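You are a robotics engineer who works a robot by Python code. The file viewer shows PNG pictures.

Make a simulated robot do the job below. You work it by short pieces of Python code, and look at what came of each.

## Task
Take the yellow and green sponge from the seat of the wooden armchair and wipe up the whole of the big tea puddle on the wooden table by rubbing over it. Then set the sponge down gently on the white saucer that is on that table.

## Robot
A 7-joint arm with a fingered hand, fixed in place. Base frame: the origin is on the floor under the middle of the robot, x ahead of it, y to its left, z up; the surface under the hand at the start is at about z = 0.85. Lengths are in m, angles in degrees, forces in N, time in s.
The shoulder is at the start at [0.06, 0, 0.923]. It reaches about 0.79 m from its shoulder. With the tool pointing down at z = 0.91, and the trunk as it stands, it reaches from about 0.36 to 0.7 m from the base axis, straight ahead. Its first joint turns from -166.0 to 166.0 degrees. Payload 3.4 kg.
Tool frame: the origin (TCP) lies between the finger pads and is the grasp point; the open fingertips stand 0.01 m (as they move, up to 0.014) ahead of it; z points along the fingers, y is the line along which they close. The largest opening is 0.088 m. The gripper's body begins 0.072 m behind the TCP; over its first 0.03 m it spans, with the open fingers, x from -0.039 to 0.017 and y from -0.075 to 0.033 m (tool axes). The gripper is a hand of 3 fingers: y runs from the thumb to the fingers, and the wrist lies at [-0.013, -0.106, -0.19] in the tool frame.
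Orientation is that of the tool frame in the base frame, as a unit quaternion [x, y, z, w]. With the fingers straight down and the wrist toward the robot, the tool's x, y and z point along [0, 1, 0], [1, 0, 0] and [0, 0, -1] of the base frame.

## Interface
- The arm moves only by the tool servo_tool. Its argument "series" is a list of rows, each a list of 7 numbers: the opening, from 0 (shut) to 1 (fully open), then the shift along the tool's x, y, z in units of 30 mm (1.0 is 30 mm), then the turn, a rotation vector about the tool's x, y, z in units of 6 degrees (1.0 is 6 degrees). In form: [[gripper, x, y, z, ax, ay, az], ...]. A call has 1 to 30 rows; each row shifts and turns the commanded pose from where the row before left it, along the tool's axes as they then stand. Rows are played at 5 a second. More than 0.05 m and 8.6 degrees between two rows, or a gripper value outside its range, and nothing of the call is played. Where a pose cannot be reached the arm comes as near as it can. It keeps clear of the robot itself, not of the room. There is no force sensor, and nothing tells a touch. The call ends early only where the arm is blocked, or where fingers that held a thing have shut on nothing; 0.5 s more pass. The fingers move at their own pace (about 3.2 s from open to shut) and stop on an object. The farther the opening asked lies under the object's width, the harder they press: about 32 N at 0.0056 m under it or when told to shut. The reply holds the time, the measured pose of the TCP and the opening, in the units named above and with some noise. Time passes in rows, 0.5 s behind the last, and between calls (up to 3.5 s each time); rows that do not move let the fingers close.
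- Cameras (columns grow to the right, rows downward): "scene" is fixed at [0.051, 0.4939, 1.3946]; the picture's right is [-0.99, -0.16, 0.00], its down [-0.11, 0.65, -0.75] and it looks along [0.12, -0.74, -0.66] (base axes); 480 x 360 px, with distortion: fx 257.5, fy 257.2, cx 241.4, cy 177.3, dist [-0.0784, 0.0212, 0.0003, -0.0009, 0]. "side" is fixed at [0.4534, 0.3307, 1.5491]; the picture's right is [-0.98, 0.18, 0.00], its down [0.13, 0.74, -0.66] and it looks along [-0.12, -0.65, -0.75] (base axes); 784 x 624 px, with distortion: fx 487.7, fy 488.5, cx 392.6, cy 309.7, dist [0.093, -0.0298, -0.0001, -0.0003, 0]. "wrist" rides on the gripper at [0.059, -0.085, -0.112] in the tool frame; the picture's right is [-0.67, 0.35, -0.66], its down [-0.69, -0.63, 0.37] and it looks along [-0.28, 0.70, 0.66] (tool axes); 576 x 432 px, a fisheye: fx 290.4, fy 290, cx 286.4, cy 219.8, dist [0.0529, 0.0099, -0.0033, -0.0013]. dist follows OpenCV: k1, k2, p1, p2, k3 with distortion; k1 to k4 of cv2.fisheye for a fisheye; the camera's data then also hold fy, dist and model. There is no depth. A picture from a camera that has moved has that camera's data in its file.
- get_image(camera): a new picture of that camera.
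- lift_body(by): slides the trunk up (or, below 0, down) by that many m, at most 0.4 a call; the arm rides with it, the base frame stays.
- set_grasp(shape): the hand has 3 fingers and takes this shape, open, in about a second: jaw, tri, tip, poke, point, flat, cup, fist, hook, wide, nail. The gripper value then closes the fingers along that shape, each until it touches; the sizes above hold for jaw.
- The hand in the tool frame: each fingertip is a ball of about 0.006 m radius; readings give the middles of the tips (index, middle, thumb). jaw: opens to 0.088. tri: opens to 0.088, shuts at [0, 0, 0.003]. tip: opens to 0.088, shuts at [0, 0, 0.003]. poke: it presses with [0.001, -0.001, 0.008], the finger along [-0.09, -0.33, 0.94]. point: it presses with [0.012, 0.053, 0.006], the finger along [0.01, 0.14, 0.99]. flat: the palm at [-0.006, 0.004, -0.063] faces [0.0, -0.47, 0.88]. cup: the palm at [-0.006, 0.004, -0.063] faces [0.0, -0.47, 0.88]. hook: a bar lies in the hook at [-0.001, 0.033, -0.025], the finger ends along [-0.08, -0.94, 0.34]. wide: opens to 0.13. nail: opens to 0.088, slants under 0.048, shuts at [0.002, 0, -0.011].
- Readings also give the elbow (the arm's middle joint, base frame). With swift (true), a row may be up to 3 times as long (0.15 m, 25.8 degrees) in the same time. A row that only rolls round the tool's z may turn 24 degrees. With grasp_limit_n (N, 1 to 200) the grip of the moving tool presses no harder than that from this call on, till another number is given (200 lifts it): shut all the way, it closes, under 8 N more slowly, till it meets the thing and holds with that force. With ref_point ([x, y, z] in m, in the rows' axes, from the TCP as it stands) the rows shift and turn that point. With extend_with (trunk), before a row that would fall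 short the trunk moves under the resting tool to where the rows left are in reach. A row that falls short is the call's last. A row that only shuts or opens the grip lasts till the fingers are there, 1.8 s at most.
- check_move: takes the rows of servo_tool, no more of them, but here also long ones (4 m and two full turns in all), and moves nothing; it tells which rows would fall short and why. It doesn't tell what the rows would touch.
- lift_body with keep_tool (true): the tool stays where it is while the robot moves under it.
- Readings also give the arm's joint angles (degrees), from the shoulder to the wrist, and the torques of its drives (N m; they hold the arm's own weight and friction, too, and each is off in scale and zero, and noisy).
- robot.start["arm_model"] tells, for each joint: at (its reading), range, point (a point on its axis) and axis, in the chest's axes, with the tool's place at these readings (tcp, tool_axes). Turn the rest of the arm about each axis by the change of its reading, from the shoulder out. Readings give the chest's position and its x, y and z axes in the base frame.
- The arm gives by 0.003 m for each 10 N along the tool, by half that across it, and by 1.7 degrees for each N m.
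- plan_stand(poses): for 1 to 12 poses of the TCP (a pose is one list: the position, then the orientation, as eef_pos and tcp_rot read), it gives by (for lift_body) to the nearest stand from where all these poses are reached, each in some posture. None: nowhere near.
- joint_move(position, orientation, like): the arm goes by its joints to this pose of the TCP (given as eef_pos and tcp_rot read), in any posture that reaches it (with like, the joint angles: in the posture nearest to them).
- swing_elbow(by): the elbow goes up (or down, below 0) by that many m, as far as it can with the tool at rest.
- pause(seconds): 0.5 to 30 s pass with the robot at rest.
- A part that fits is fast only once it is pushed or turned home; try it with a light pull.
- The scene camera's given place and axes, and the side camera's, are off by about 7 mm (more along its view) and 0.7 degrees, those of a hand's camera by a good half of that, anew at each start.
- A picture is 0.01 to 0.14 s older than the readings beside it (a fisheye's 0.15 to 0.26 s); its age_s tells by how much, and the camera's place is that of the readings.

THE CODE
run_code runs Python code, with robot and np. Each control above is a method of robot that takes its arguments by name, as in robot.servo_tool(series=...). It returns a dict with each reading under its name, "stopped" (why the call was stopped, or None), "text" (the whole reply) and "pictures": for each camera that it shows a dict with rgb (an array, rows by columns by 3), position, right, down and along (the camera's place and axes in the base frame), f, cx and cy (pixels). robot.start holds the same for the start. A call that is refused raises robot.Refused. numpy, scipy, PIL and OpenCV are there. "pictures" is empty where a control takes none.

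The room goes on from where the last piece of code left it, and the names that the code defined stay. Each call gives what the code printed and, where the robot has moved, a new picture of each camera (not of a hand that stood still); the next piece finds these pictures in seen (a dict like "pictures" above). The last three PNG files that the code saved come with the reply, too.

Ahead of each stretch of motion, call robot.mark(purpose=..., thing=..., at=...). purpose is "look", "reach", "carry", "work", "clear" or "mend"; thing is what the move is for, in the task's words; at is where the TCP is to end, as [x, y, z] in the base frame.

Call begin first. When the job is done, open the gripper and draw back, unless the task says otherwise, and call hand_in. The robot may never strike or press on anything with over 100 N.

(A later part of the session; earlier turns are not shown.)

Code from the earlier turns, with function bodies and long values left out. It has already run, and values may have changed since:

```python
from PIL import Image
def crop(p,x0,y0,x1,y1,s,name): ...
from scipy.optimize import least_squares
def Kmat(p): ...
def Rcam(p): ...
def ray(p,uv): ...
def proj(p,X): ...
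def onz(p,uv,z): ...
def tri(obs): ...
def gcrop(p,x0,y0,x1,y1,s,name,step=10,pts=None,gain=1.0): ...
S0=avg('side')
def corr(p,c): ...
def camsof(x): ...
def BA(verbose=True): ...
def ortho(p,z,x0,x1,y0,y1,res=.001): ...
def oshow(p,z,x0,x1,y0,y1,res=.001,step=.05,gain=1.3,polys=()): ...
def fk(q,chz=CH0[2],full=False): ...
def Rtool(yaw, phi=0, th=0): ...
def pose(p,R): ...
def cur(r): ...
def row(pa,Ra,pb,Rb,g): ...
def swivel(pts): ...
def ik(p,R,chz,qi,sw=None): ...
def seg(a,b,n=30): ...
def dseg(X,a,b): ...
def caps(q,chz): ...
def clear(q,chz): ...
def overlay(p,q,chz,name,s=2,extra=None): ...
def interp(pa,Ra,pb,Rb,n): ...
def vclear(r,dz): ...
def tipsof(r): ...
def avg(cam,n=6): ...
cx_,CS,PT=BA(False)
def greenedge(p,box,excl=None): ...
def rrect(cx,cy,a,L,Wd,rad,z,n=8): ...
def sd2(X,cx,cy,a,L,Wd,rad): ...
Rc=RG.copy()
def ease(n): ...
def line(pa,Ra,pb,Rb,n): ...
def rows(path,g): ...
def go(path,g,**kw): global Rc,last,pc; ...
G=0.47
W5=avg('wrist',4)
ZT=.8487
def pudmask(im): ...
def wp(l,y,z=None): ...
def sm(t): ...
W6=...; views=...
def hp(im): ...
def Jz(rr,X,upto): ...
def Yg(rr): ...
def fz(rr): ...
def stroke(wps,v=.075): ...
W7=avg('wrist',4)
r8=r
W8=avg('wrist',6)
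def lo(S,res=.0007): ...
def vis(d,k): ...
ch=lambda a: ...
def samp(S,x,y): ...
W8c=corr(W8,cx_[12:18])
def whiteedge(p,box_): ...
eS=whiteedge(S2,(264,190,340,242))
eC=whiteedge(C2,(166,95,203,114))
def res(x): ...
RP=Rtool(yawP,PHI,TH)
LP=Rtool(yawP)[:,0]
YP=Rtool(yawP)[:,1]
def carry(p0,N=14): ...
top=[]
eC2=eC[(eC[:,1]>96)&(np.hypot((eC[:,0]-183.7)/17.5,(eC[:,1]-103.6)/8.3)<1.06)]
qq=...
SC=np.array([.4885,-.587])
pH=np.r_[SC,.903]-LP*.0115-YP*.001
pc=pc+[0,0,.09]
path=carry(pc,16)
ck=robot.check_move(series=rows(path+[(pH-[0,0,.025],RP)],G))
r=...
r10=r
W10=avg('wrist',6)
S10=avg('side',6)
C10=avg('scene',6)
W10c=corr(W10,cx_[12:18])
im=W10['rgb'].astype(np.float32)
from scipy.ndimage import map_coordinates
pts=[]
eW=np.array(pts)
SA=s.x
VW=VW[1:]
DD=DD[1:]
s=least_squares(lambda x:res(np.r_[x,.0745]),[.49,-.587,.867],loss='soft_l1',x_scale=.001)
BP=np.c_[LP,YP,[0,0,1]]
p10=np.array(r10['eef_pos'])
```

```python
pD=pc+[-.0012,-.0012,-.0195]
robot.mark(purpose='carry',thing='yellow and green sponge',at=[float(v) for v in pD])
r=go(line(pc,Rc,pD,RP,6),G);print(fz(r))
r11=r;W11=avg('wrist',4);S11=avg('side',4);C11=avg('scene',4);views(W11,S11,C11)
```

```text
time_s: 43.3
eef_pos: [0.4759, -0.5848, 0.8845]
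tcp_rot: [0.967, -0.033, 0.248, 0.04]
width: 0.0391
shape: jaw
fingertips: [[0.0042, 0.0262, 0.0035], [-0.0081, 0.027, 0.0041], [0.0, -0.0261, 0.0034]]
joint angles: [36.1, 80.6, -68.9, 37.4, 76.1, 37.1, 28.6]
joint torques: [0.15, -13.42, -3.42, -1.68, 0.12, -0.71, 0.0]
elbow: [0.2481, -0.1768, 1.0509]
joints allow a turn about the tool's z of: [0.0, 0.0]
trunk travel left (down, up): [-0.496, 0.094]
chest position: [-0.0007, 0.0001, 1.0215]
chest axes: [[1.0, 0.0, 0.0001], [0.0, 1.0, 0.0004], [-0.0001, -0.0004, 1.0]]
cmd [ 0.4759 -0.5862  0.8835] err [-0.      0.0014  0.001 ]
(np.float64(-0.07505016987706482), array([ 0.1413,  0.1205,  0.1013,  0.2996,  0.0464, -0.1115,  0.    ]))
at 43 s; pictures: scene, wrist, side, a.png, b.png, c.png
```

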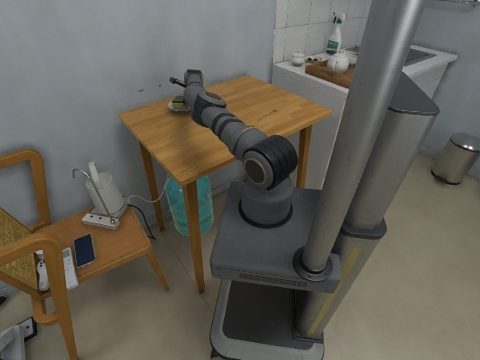

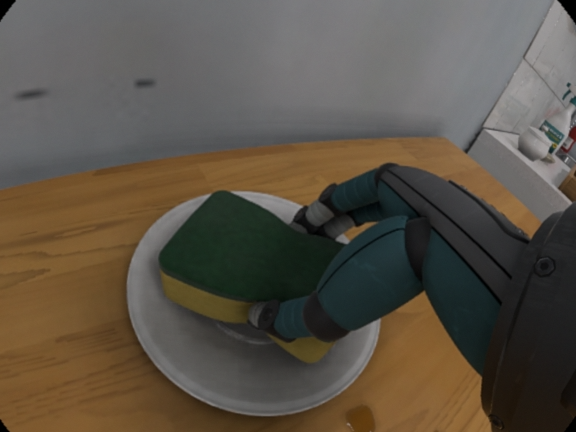

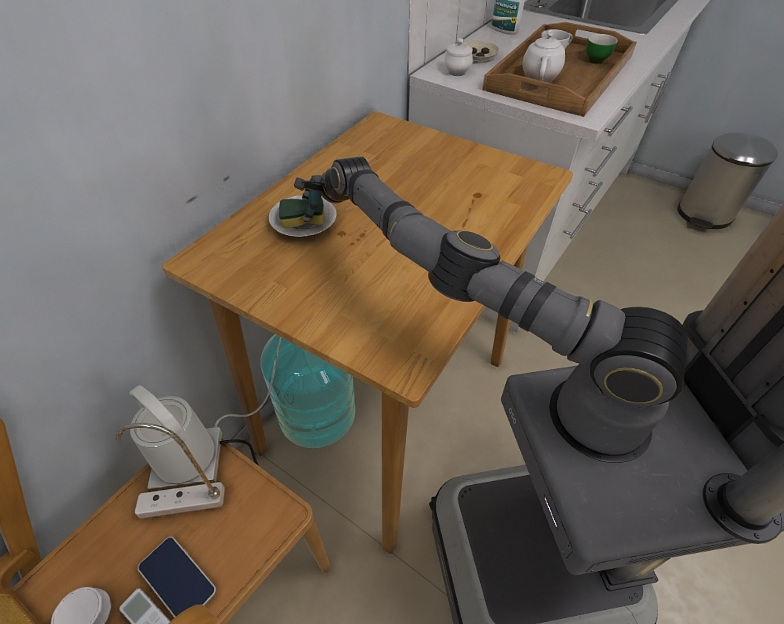

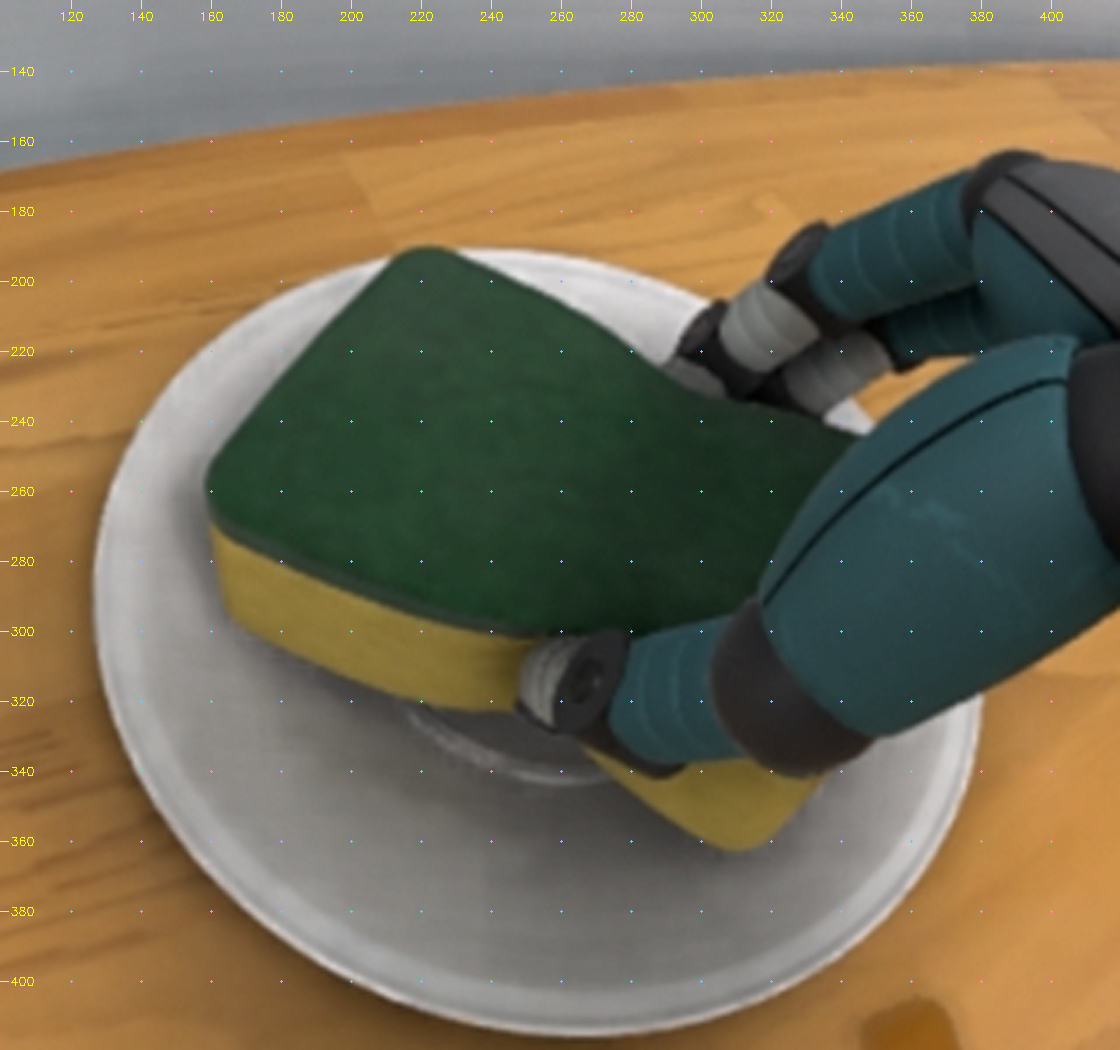

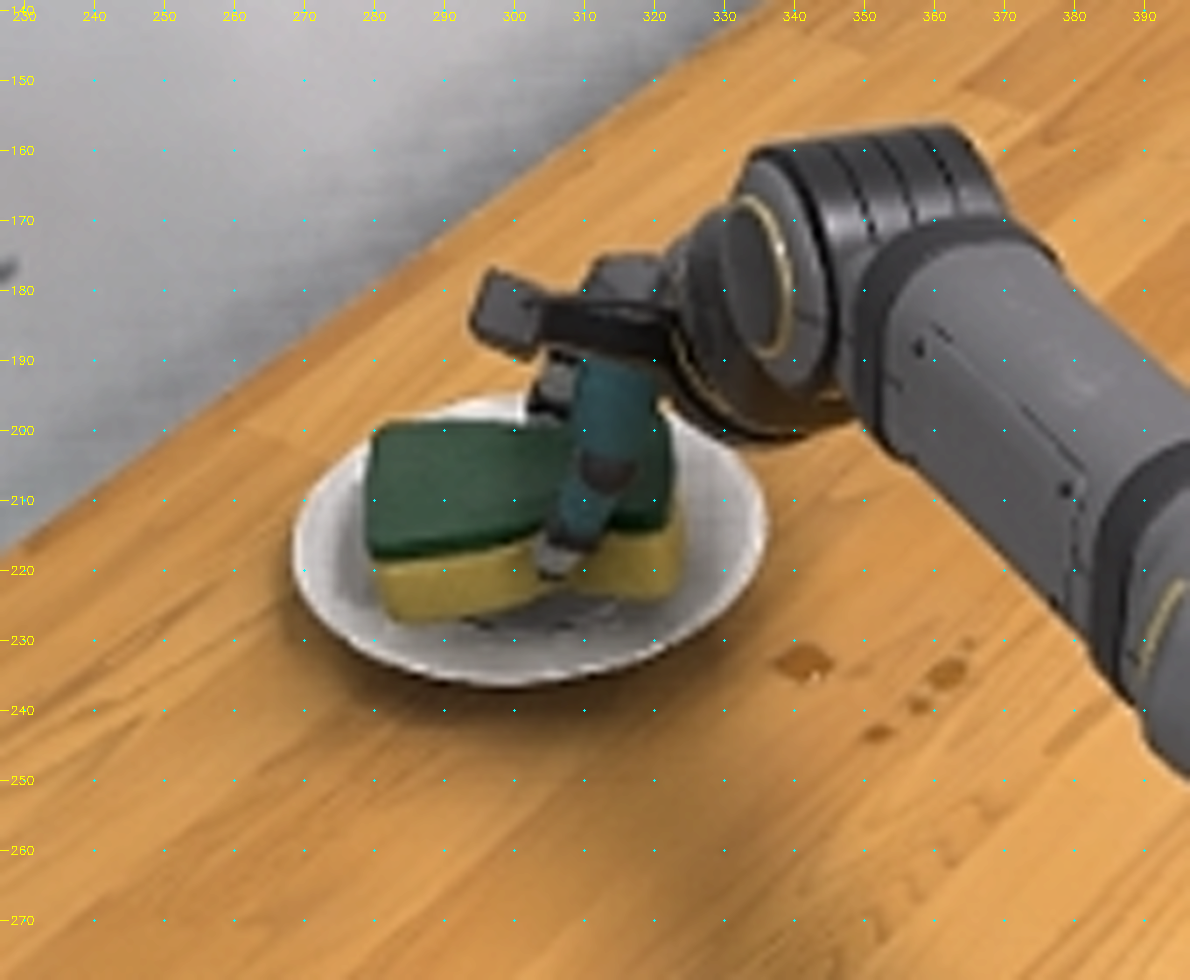

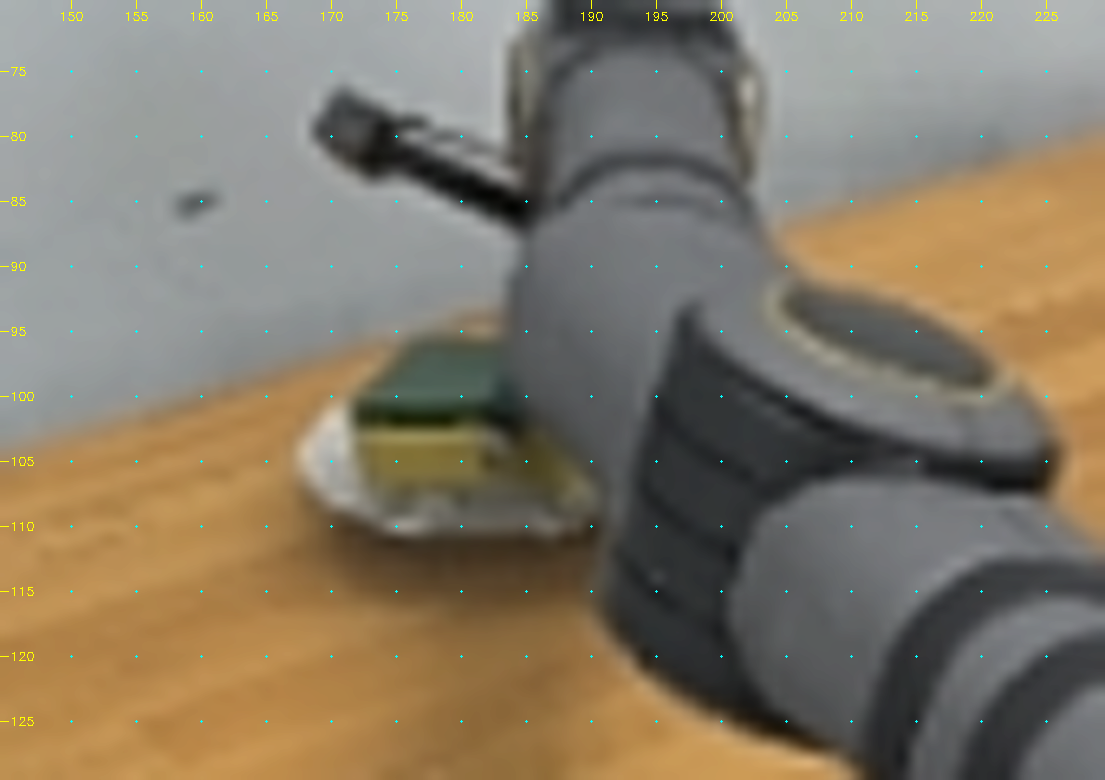

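```python
def topv(W):
    c=W['rgb'][170:205,219:225,0].astype(float).mean(1);th=(c[:4].mean()+c[-4:].mean())/2;i=np.argmax(c<th);return 170+i-1+(c[i-1]-th)/(c[i-1]-c[i])
r=go(line(pc,Rc,pc+[0,0,-.004],RP,2),G);print(fz(r))
r12=r;W12=avg('wrist',4);S12=avg('side',4);C12=avg('scene',4);views(W12,S12,C12)
print([round(topv(w_),1) for w_ in (W5,W6,W7,W8,W10,W11,W12)])
```

```text
time_s: 44.0
eef_pos: [0.4765, -0.5857, 0.8817]
tcp_rot: [0.967, -0.033, 0.248, 0.04]
width: 0.0391
shape: jaw
fingertips: [[0.0042, 0.0262, 0.0035], [-0.0081, 0.027, 0.0041], [0.0, -0.0261, 0.0034]]
joint angles: [36.7, 81.2, -68.9, 36.3, 75.9, 36.9, 29.1]
joint torques: [0.55, -13.18, -3.55, -1.95, 0.02, -0.57, 0.08]
elbow: [0.2482, -0.1813, 1.0501]
joints allow a turn about the tool's z of: [0.0, 0.0]
trunk travel left (down, up): [-0.496, 0.094]
chest position: [-0.0008, 0.0001, 1.0215]
chest axes: [[1.0, 0.0, 0.0002], [0.0, 1.0, 0.0004], [-0.0002, -0.0004, 1.0]]
cmd [ 0.4759 -0.5862  0.8795] err [0.0006 0.0005 0.0022]
(np.float64(0.32955009161143406), array([ 0.5413,  0.4115, -0.0966,  0.0098, -0.0495,  0.0304,  0.08  ]))
[np.float64(185.2), np.float64(185.3), np.float64(181.7), np.float64(181.3), np.float64(189.0), np.float64(190.0), np.float64(186.6)]
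at 44 s; pictures: scene, wrist, side, a.png, b.png, c.png
```

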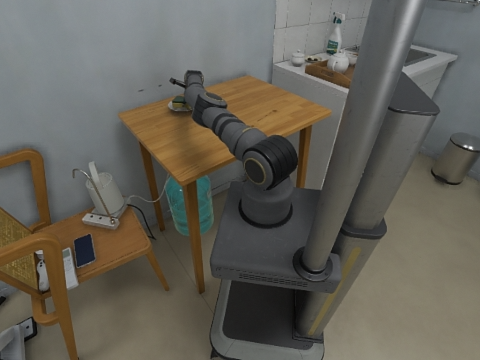

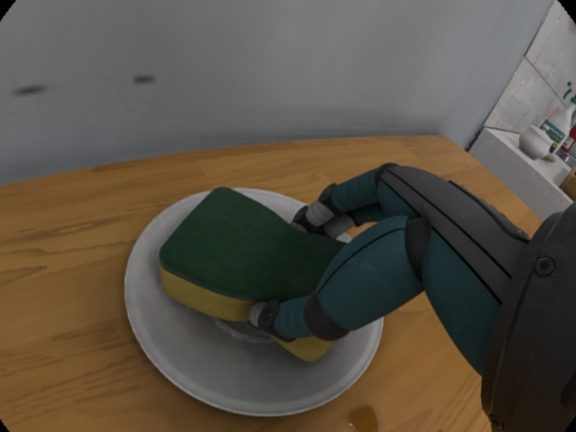

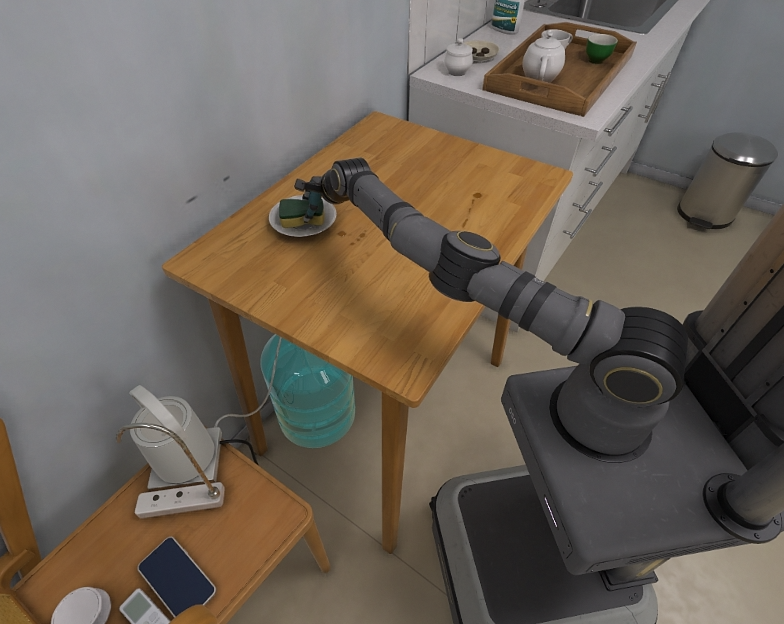

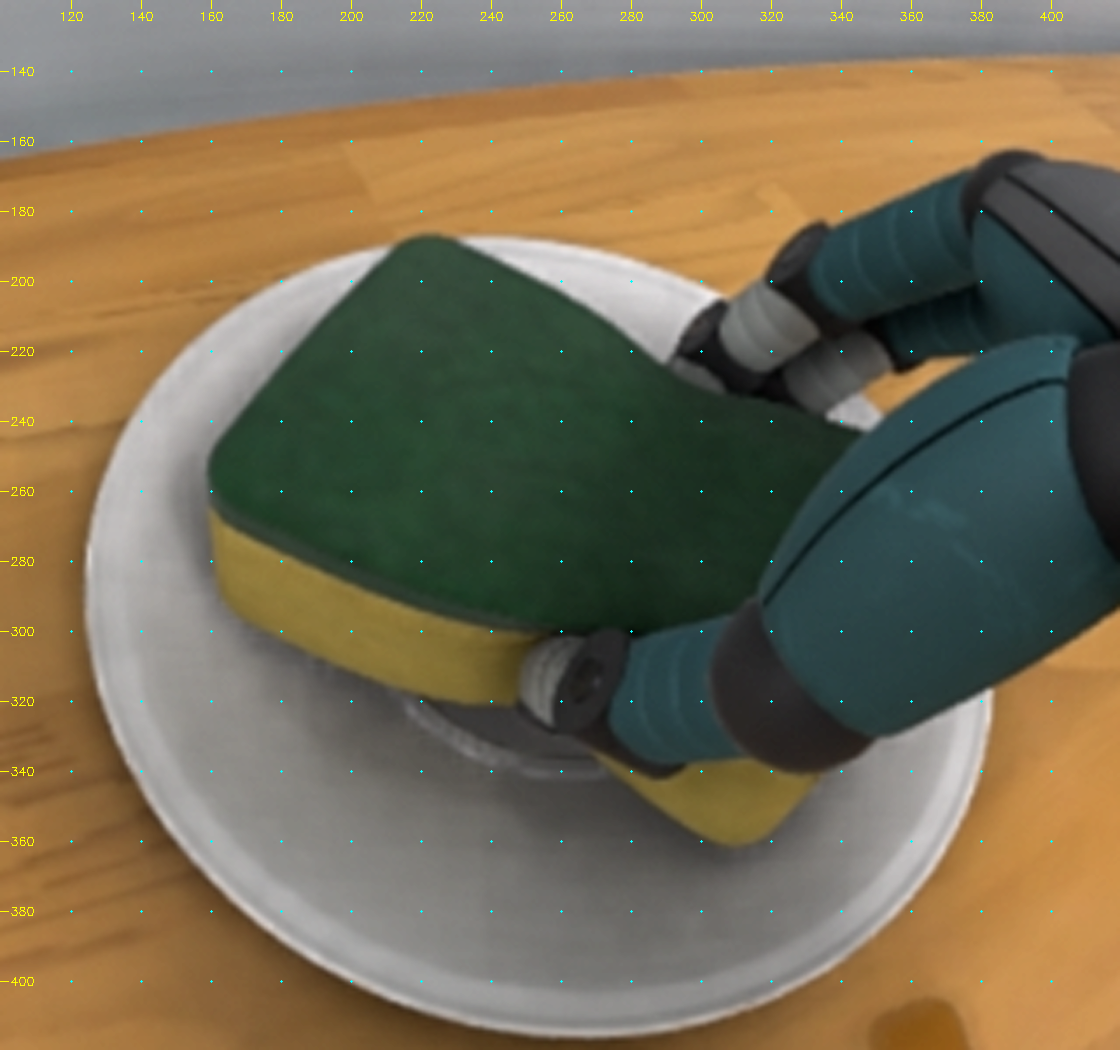

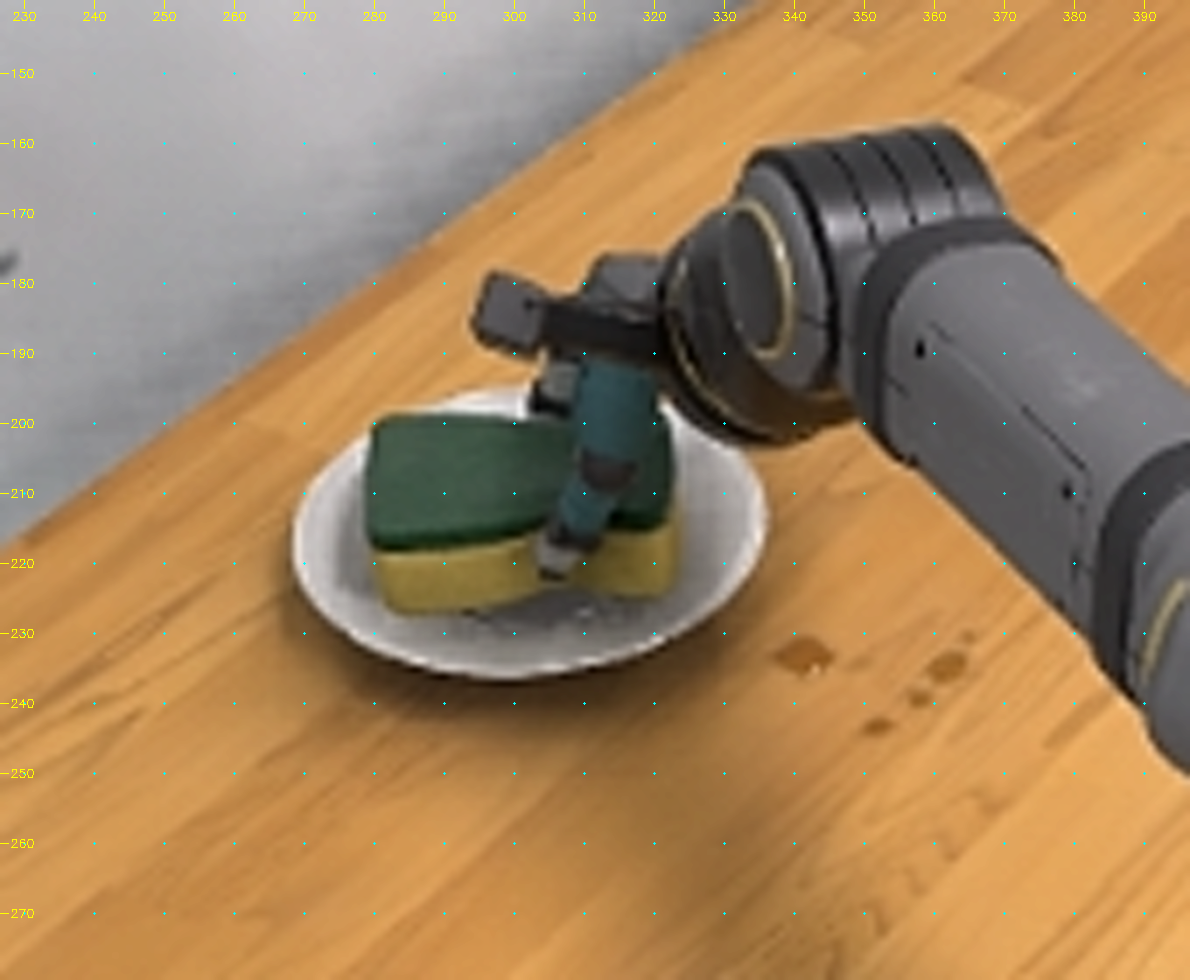

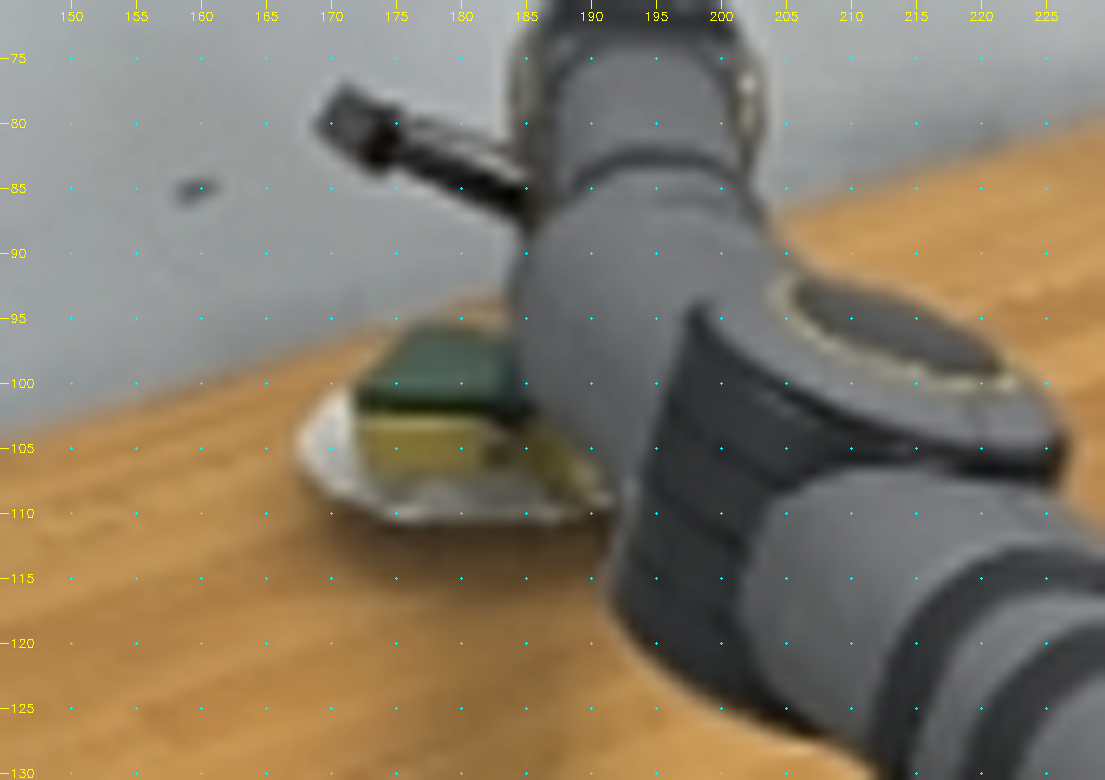

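```python
pE=pc+np.array([-.085,.075,.115]);N=10
path=[(pc+np.array([(pE-pc)[0]*sm(i/N),(pE-pc)[1]*sm((i-4)/(N-4)),(pE-pc)[2]*sm(i/(N-1))]),RP) for i in range(1,N+1)]
ck=robot.check_move(series=rows(path,1.0));print(ck['text'])
robot.mark(purpose='clear',thing='yellow and green sponge',at=[float(v) for v in pE])
r=go([(pc,Rc)],.95)
ft=np.array(r['fingertips'])
if ck['text'].startswith('every row') and ft[0,1]>.042 and ft[2,1]<-.042:
    r=go(path,1.0)
r13=r;W13=avg('wrist',4);S13=avg('side',6);C13=avg('scene',4)
gcrop(S13,240,140,500,380,5,'a.png',20,gain=1.3)
Image.fromarray(np.clip(np.abs(S13['rgb'].astype(int)-S0['rgb'].astype(int))*4,0,255).astype(np.uint8)).save('b.png')
```

```text
every row is in reach
fingertips at the last pose, as now bent (base frame): [[0.395, -0.537, 0.996], [0.382, -0.537, 0.99], [0.394, -0.485, 0.992]]
time_s: 45.2
eef_pos: [0.4755, -0.5858, 0.8823]
tcp_rot: [0.967, -0.033, 0.248, 0.04]
width: 0.0824
shape: jaw
fingertips: [[0.005, 0.0489, 0.0033], [-0.009, 0.0475, 0.0033], [-0.0002, -0.0486, 0.0015]]
joint angles: [36.4, 81.0, -68.7, 37.0, 76.1, 36.7, 28.6]
joint torques: [0.12, -13.44, -3.46, -1.93, 0.04, -0.59, 0.05]
elbow: [0.2487, -0.1785, 1.0507]
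joints allow a turn about the tool's z of: [0.0, 0.0]
trunk travel left (down, up): [-0.496, 0.094]
chest position: [-0.0008, 0.0001, 1.0215]
chest axes: [[1.0, 0.0, 0.0002], [0.0, 1.0, 0.0004], [-0.0002, -0.0004, 1.0]]
cmd [ 0.4759 -0.5862  0.8795] err [-0.0004  0.0004  0.0028]
time_s: 47.7
eef_pos: [0.391, -0.5108, 0.9963]
tcp_rot: [0.967, -0.032, 0.249, 0.04]
width: 0.0818
shape: jaw
fingertips: [[0.0059, 0.0489, 0.0015], [-0.0086, 0.0498, 0.003], [0.0007, -0.0501, 0.0008]]
joint angles: [12.4, 53.0, -74.7, 83.9, 80.3, 39.4, 0.2]
joint torques: [-0.23, -9.83, -5.17, -2.83, 0.15, -0.33, 0.01]
elbow: [0.2624, -0.0781, 1.1739]
joints allow a turn about the tool's z of: [60.0, -110.0]
trunk travel left (down, up): [-0.496, 0.094]
chest position: [-0.0001, 0.0002, 1.0244]
chest axes: [[1.0, 0.0, 0.0003], [0.0, 1.0, 0.0001], [-0.0003, -0.0001, 1.0]]
cmd [ 0.3909 -0.5112  0.9945] err [0.0001 0.0004 0.0018]
at 55 s; pictures: scene, wrist, side, a.png, b.png
```

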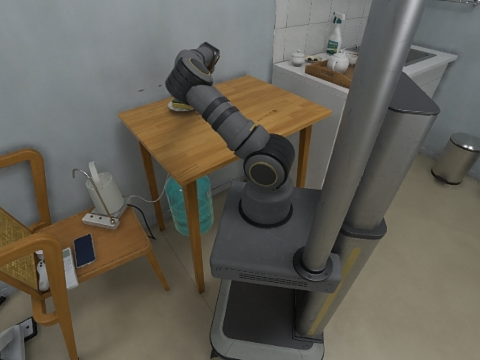

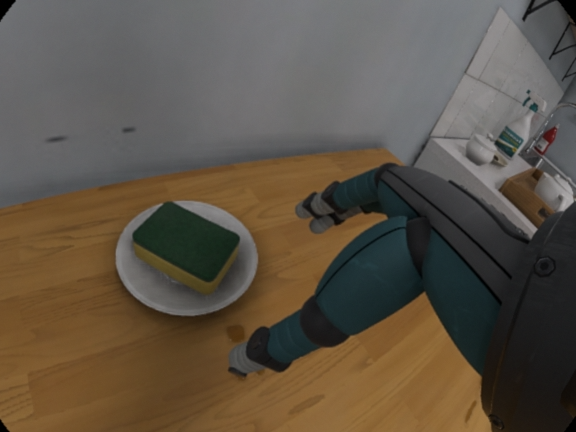

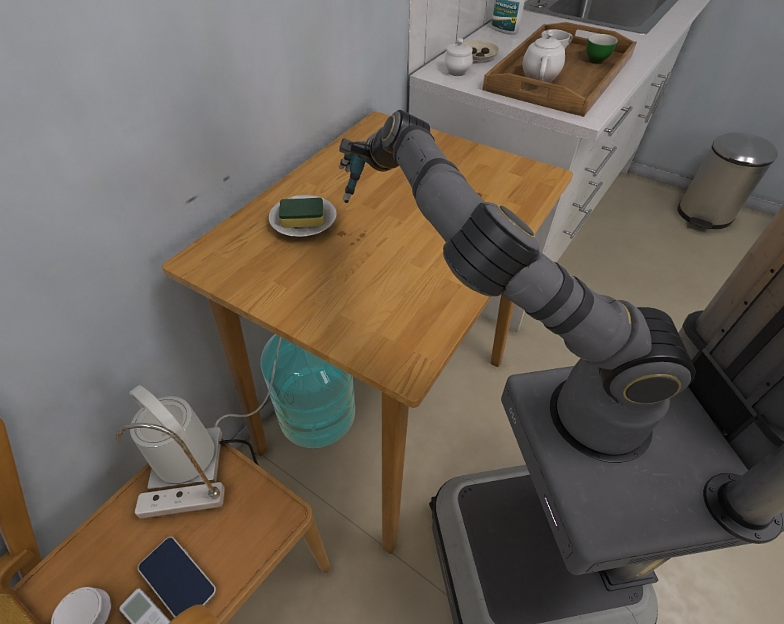

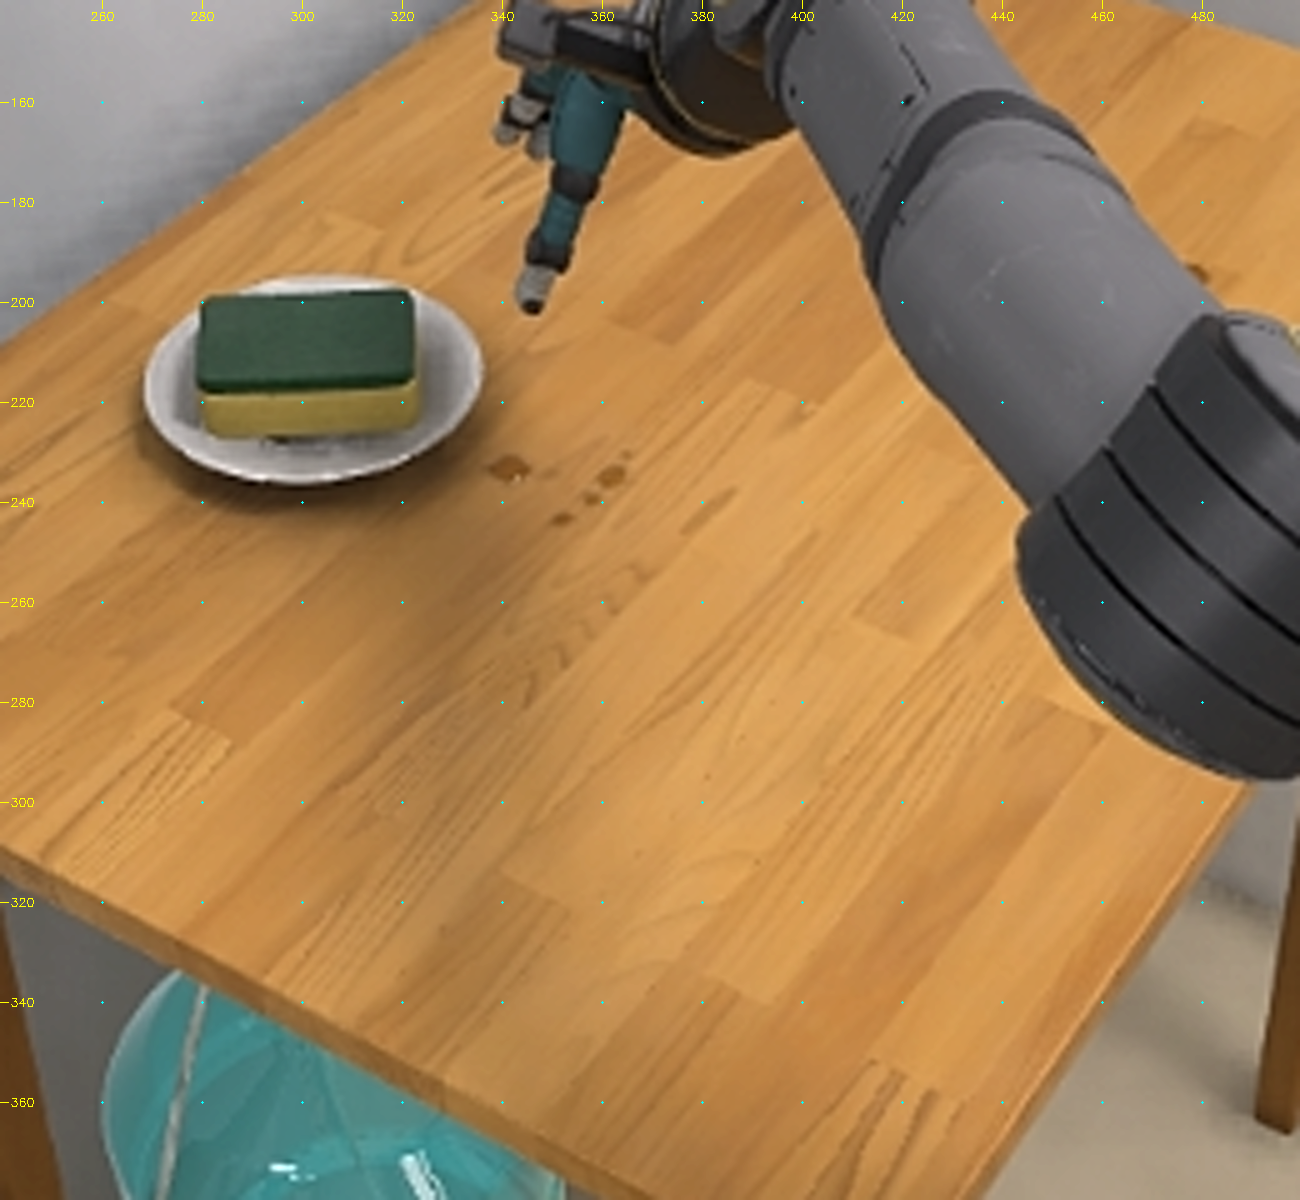

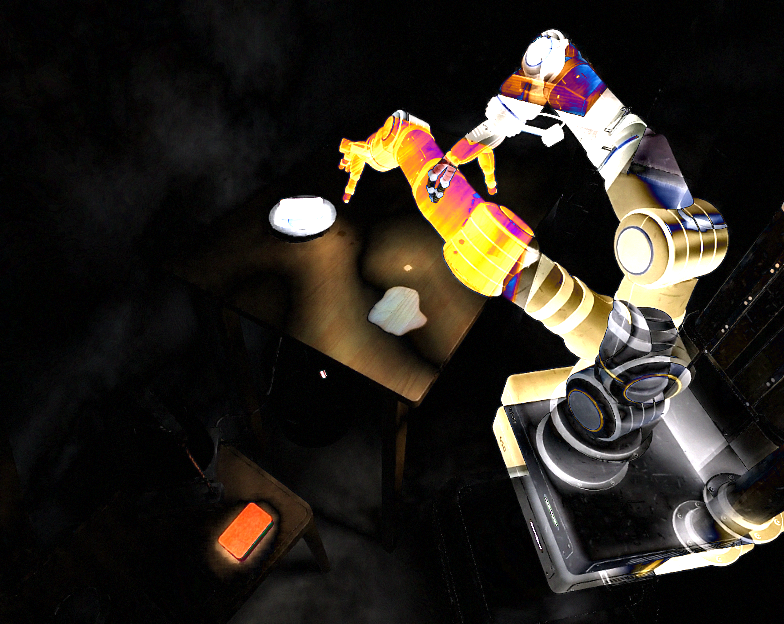

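Request:
hand_in()

```text
Handed in.
```

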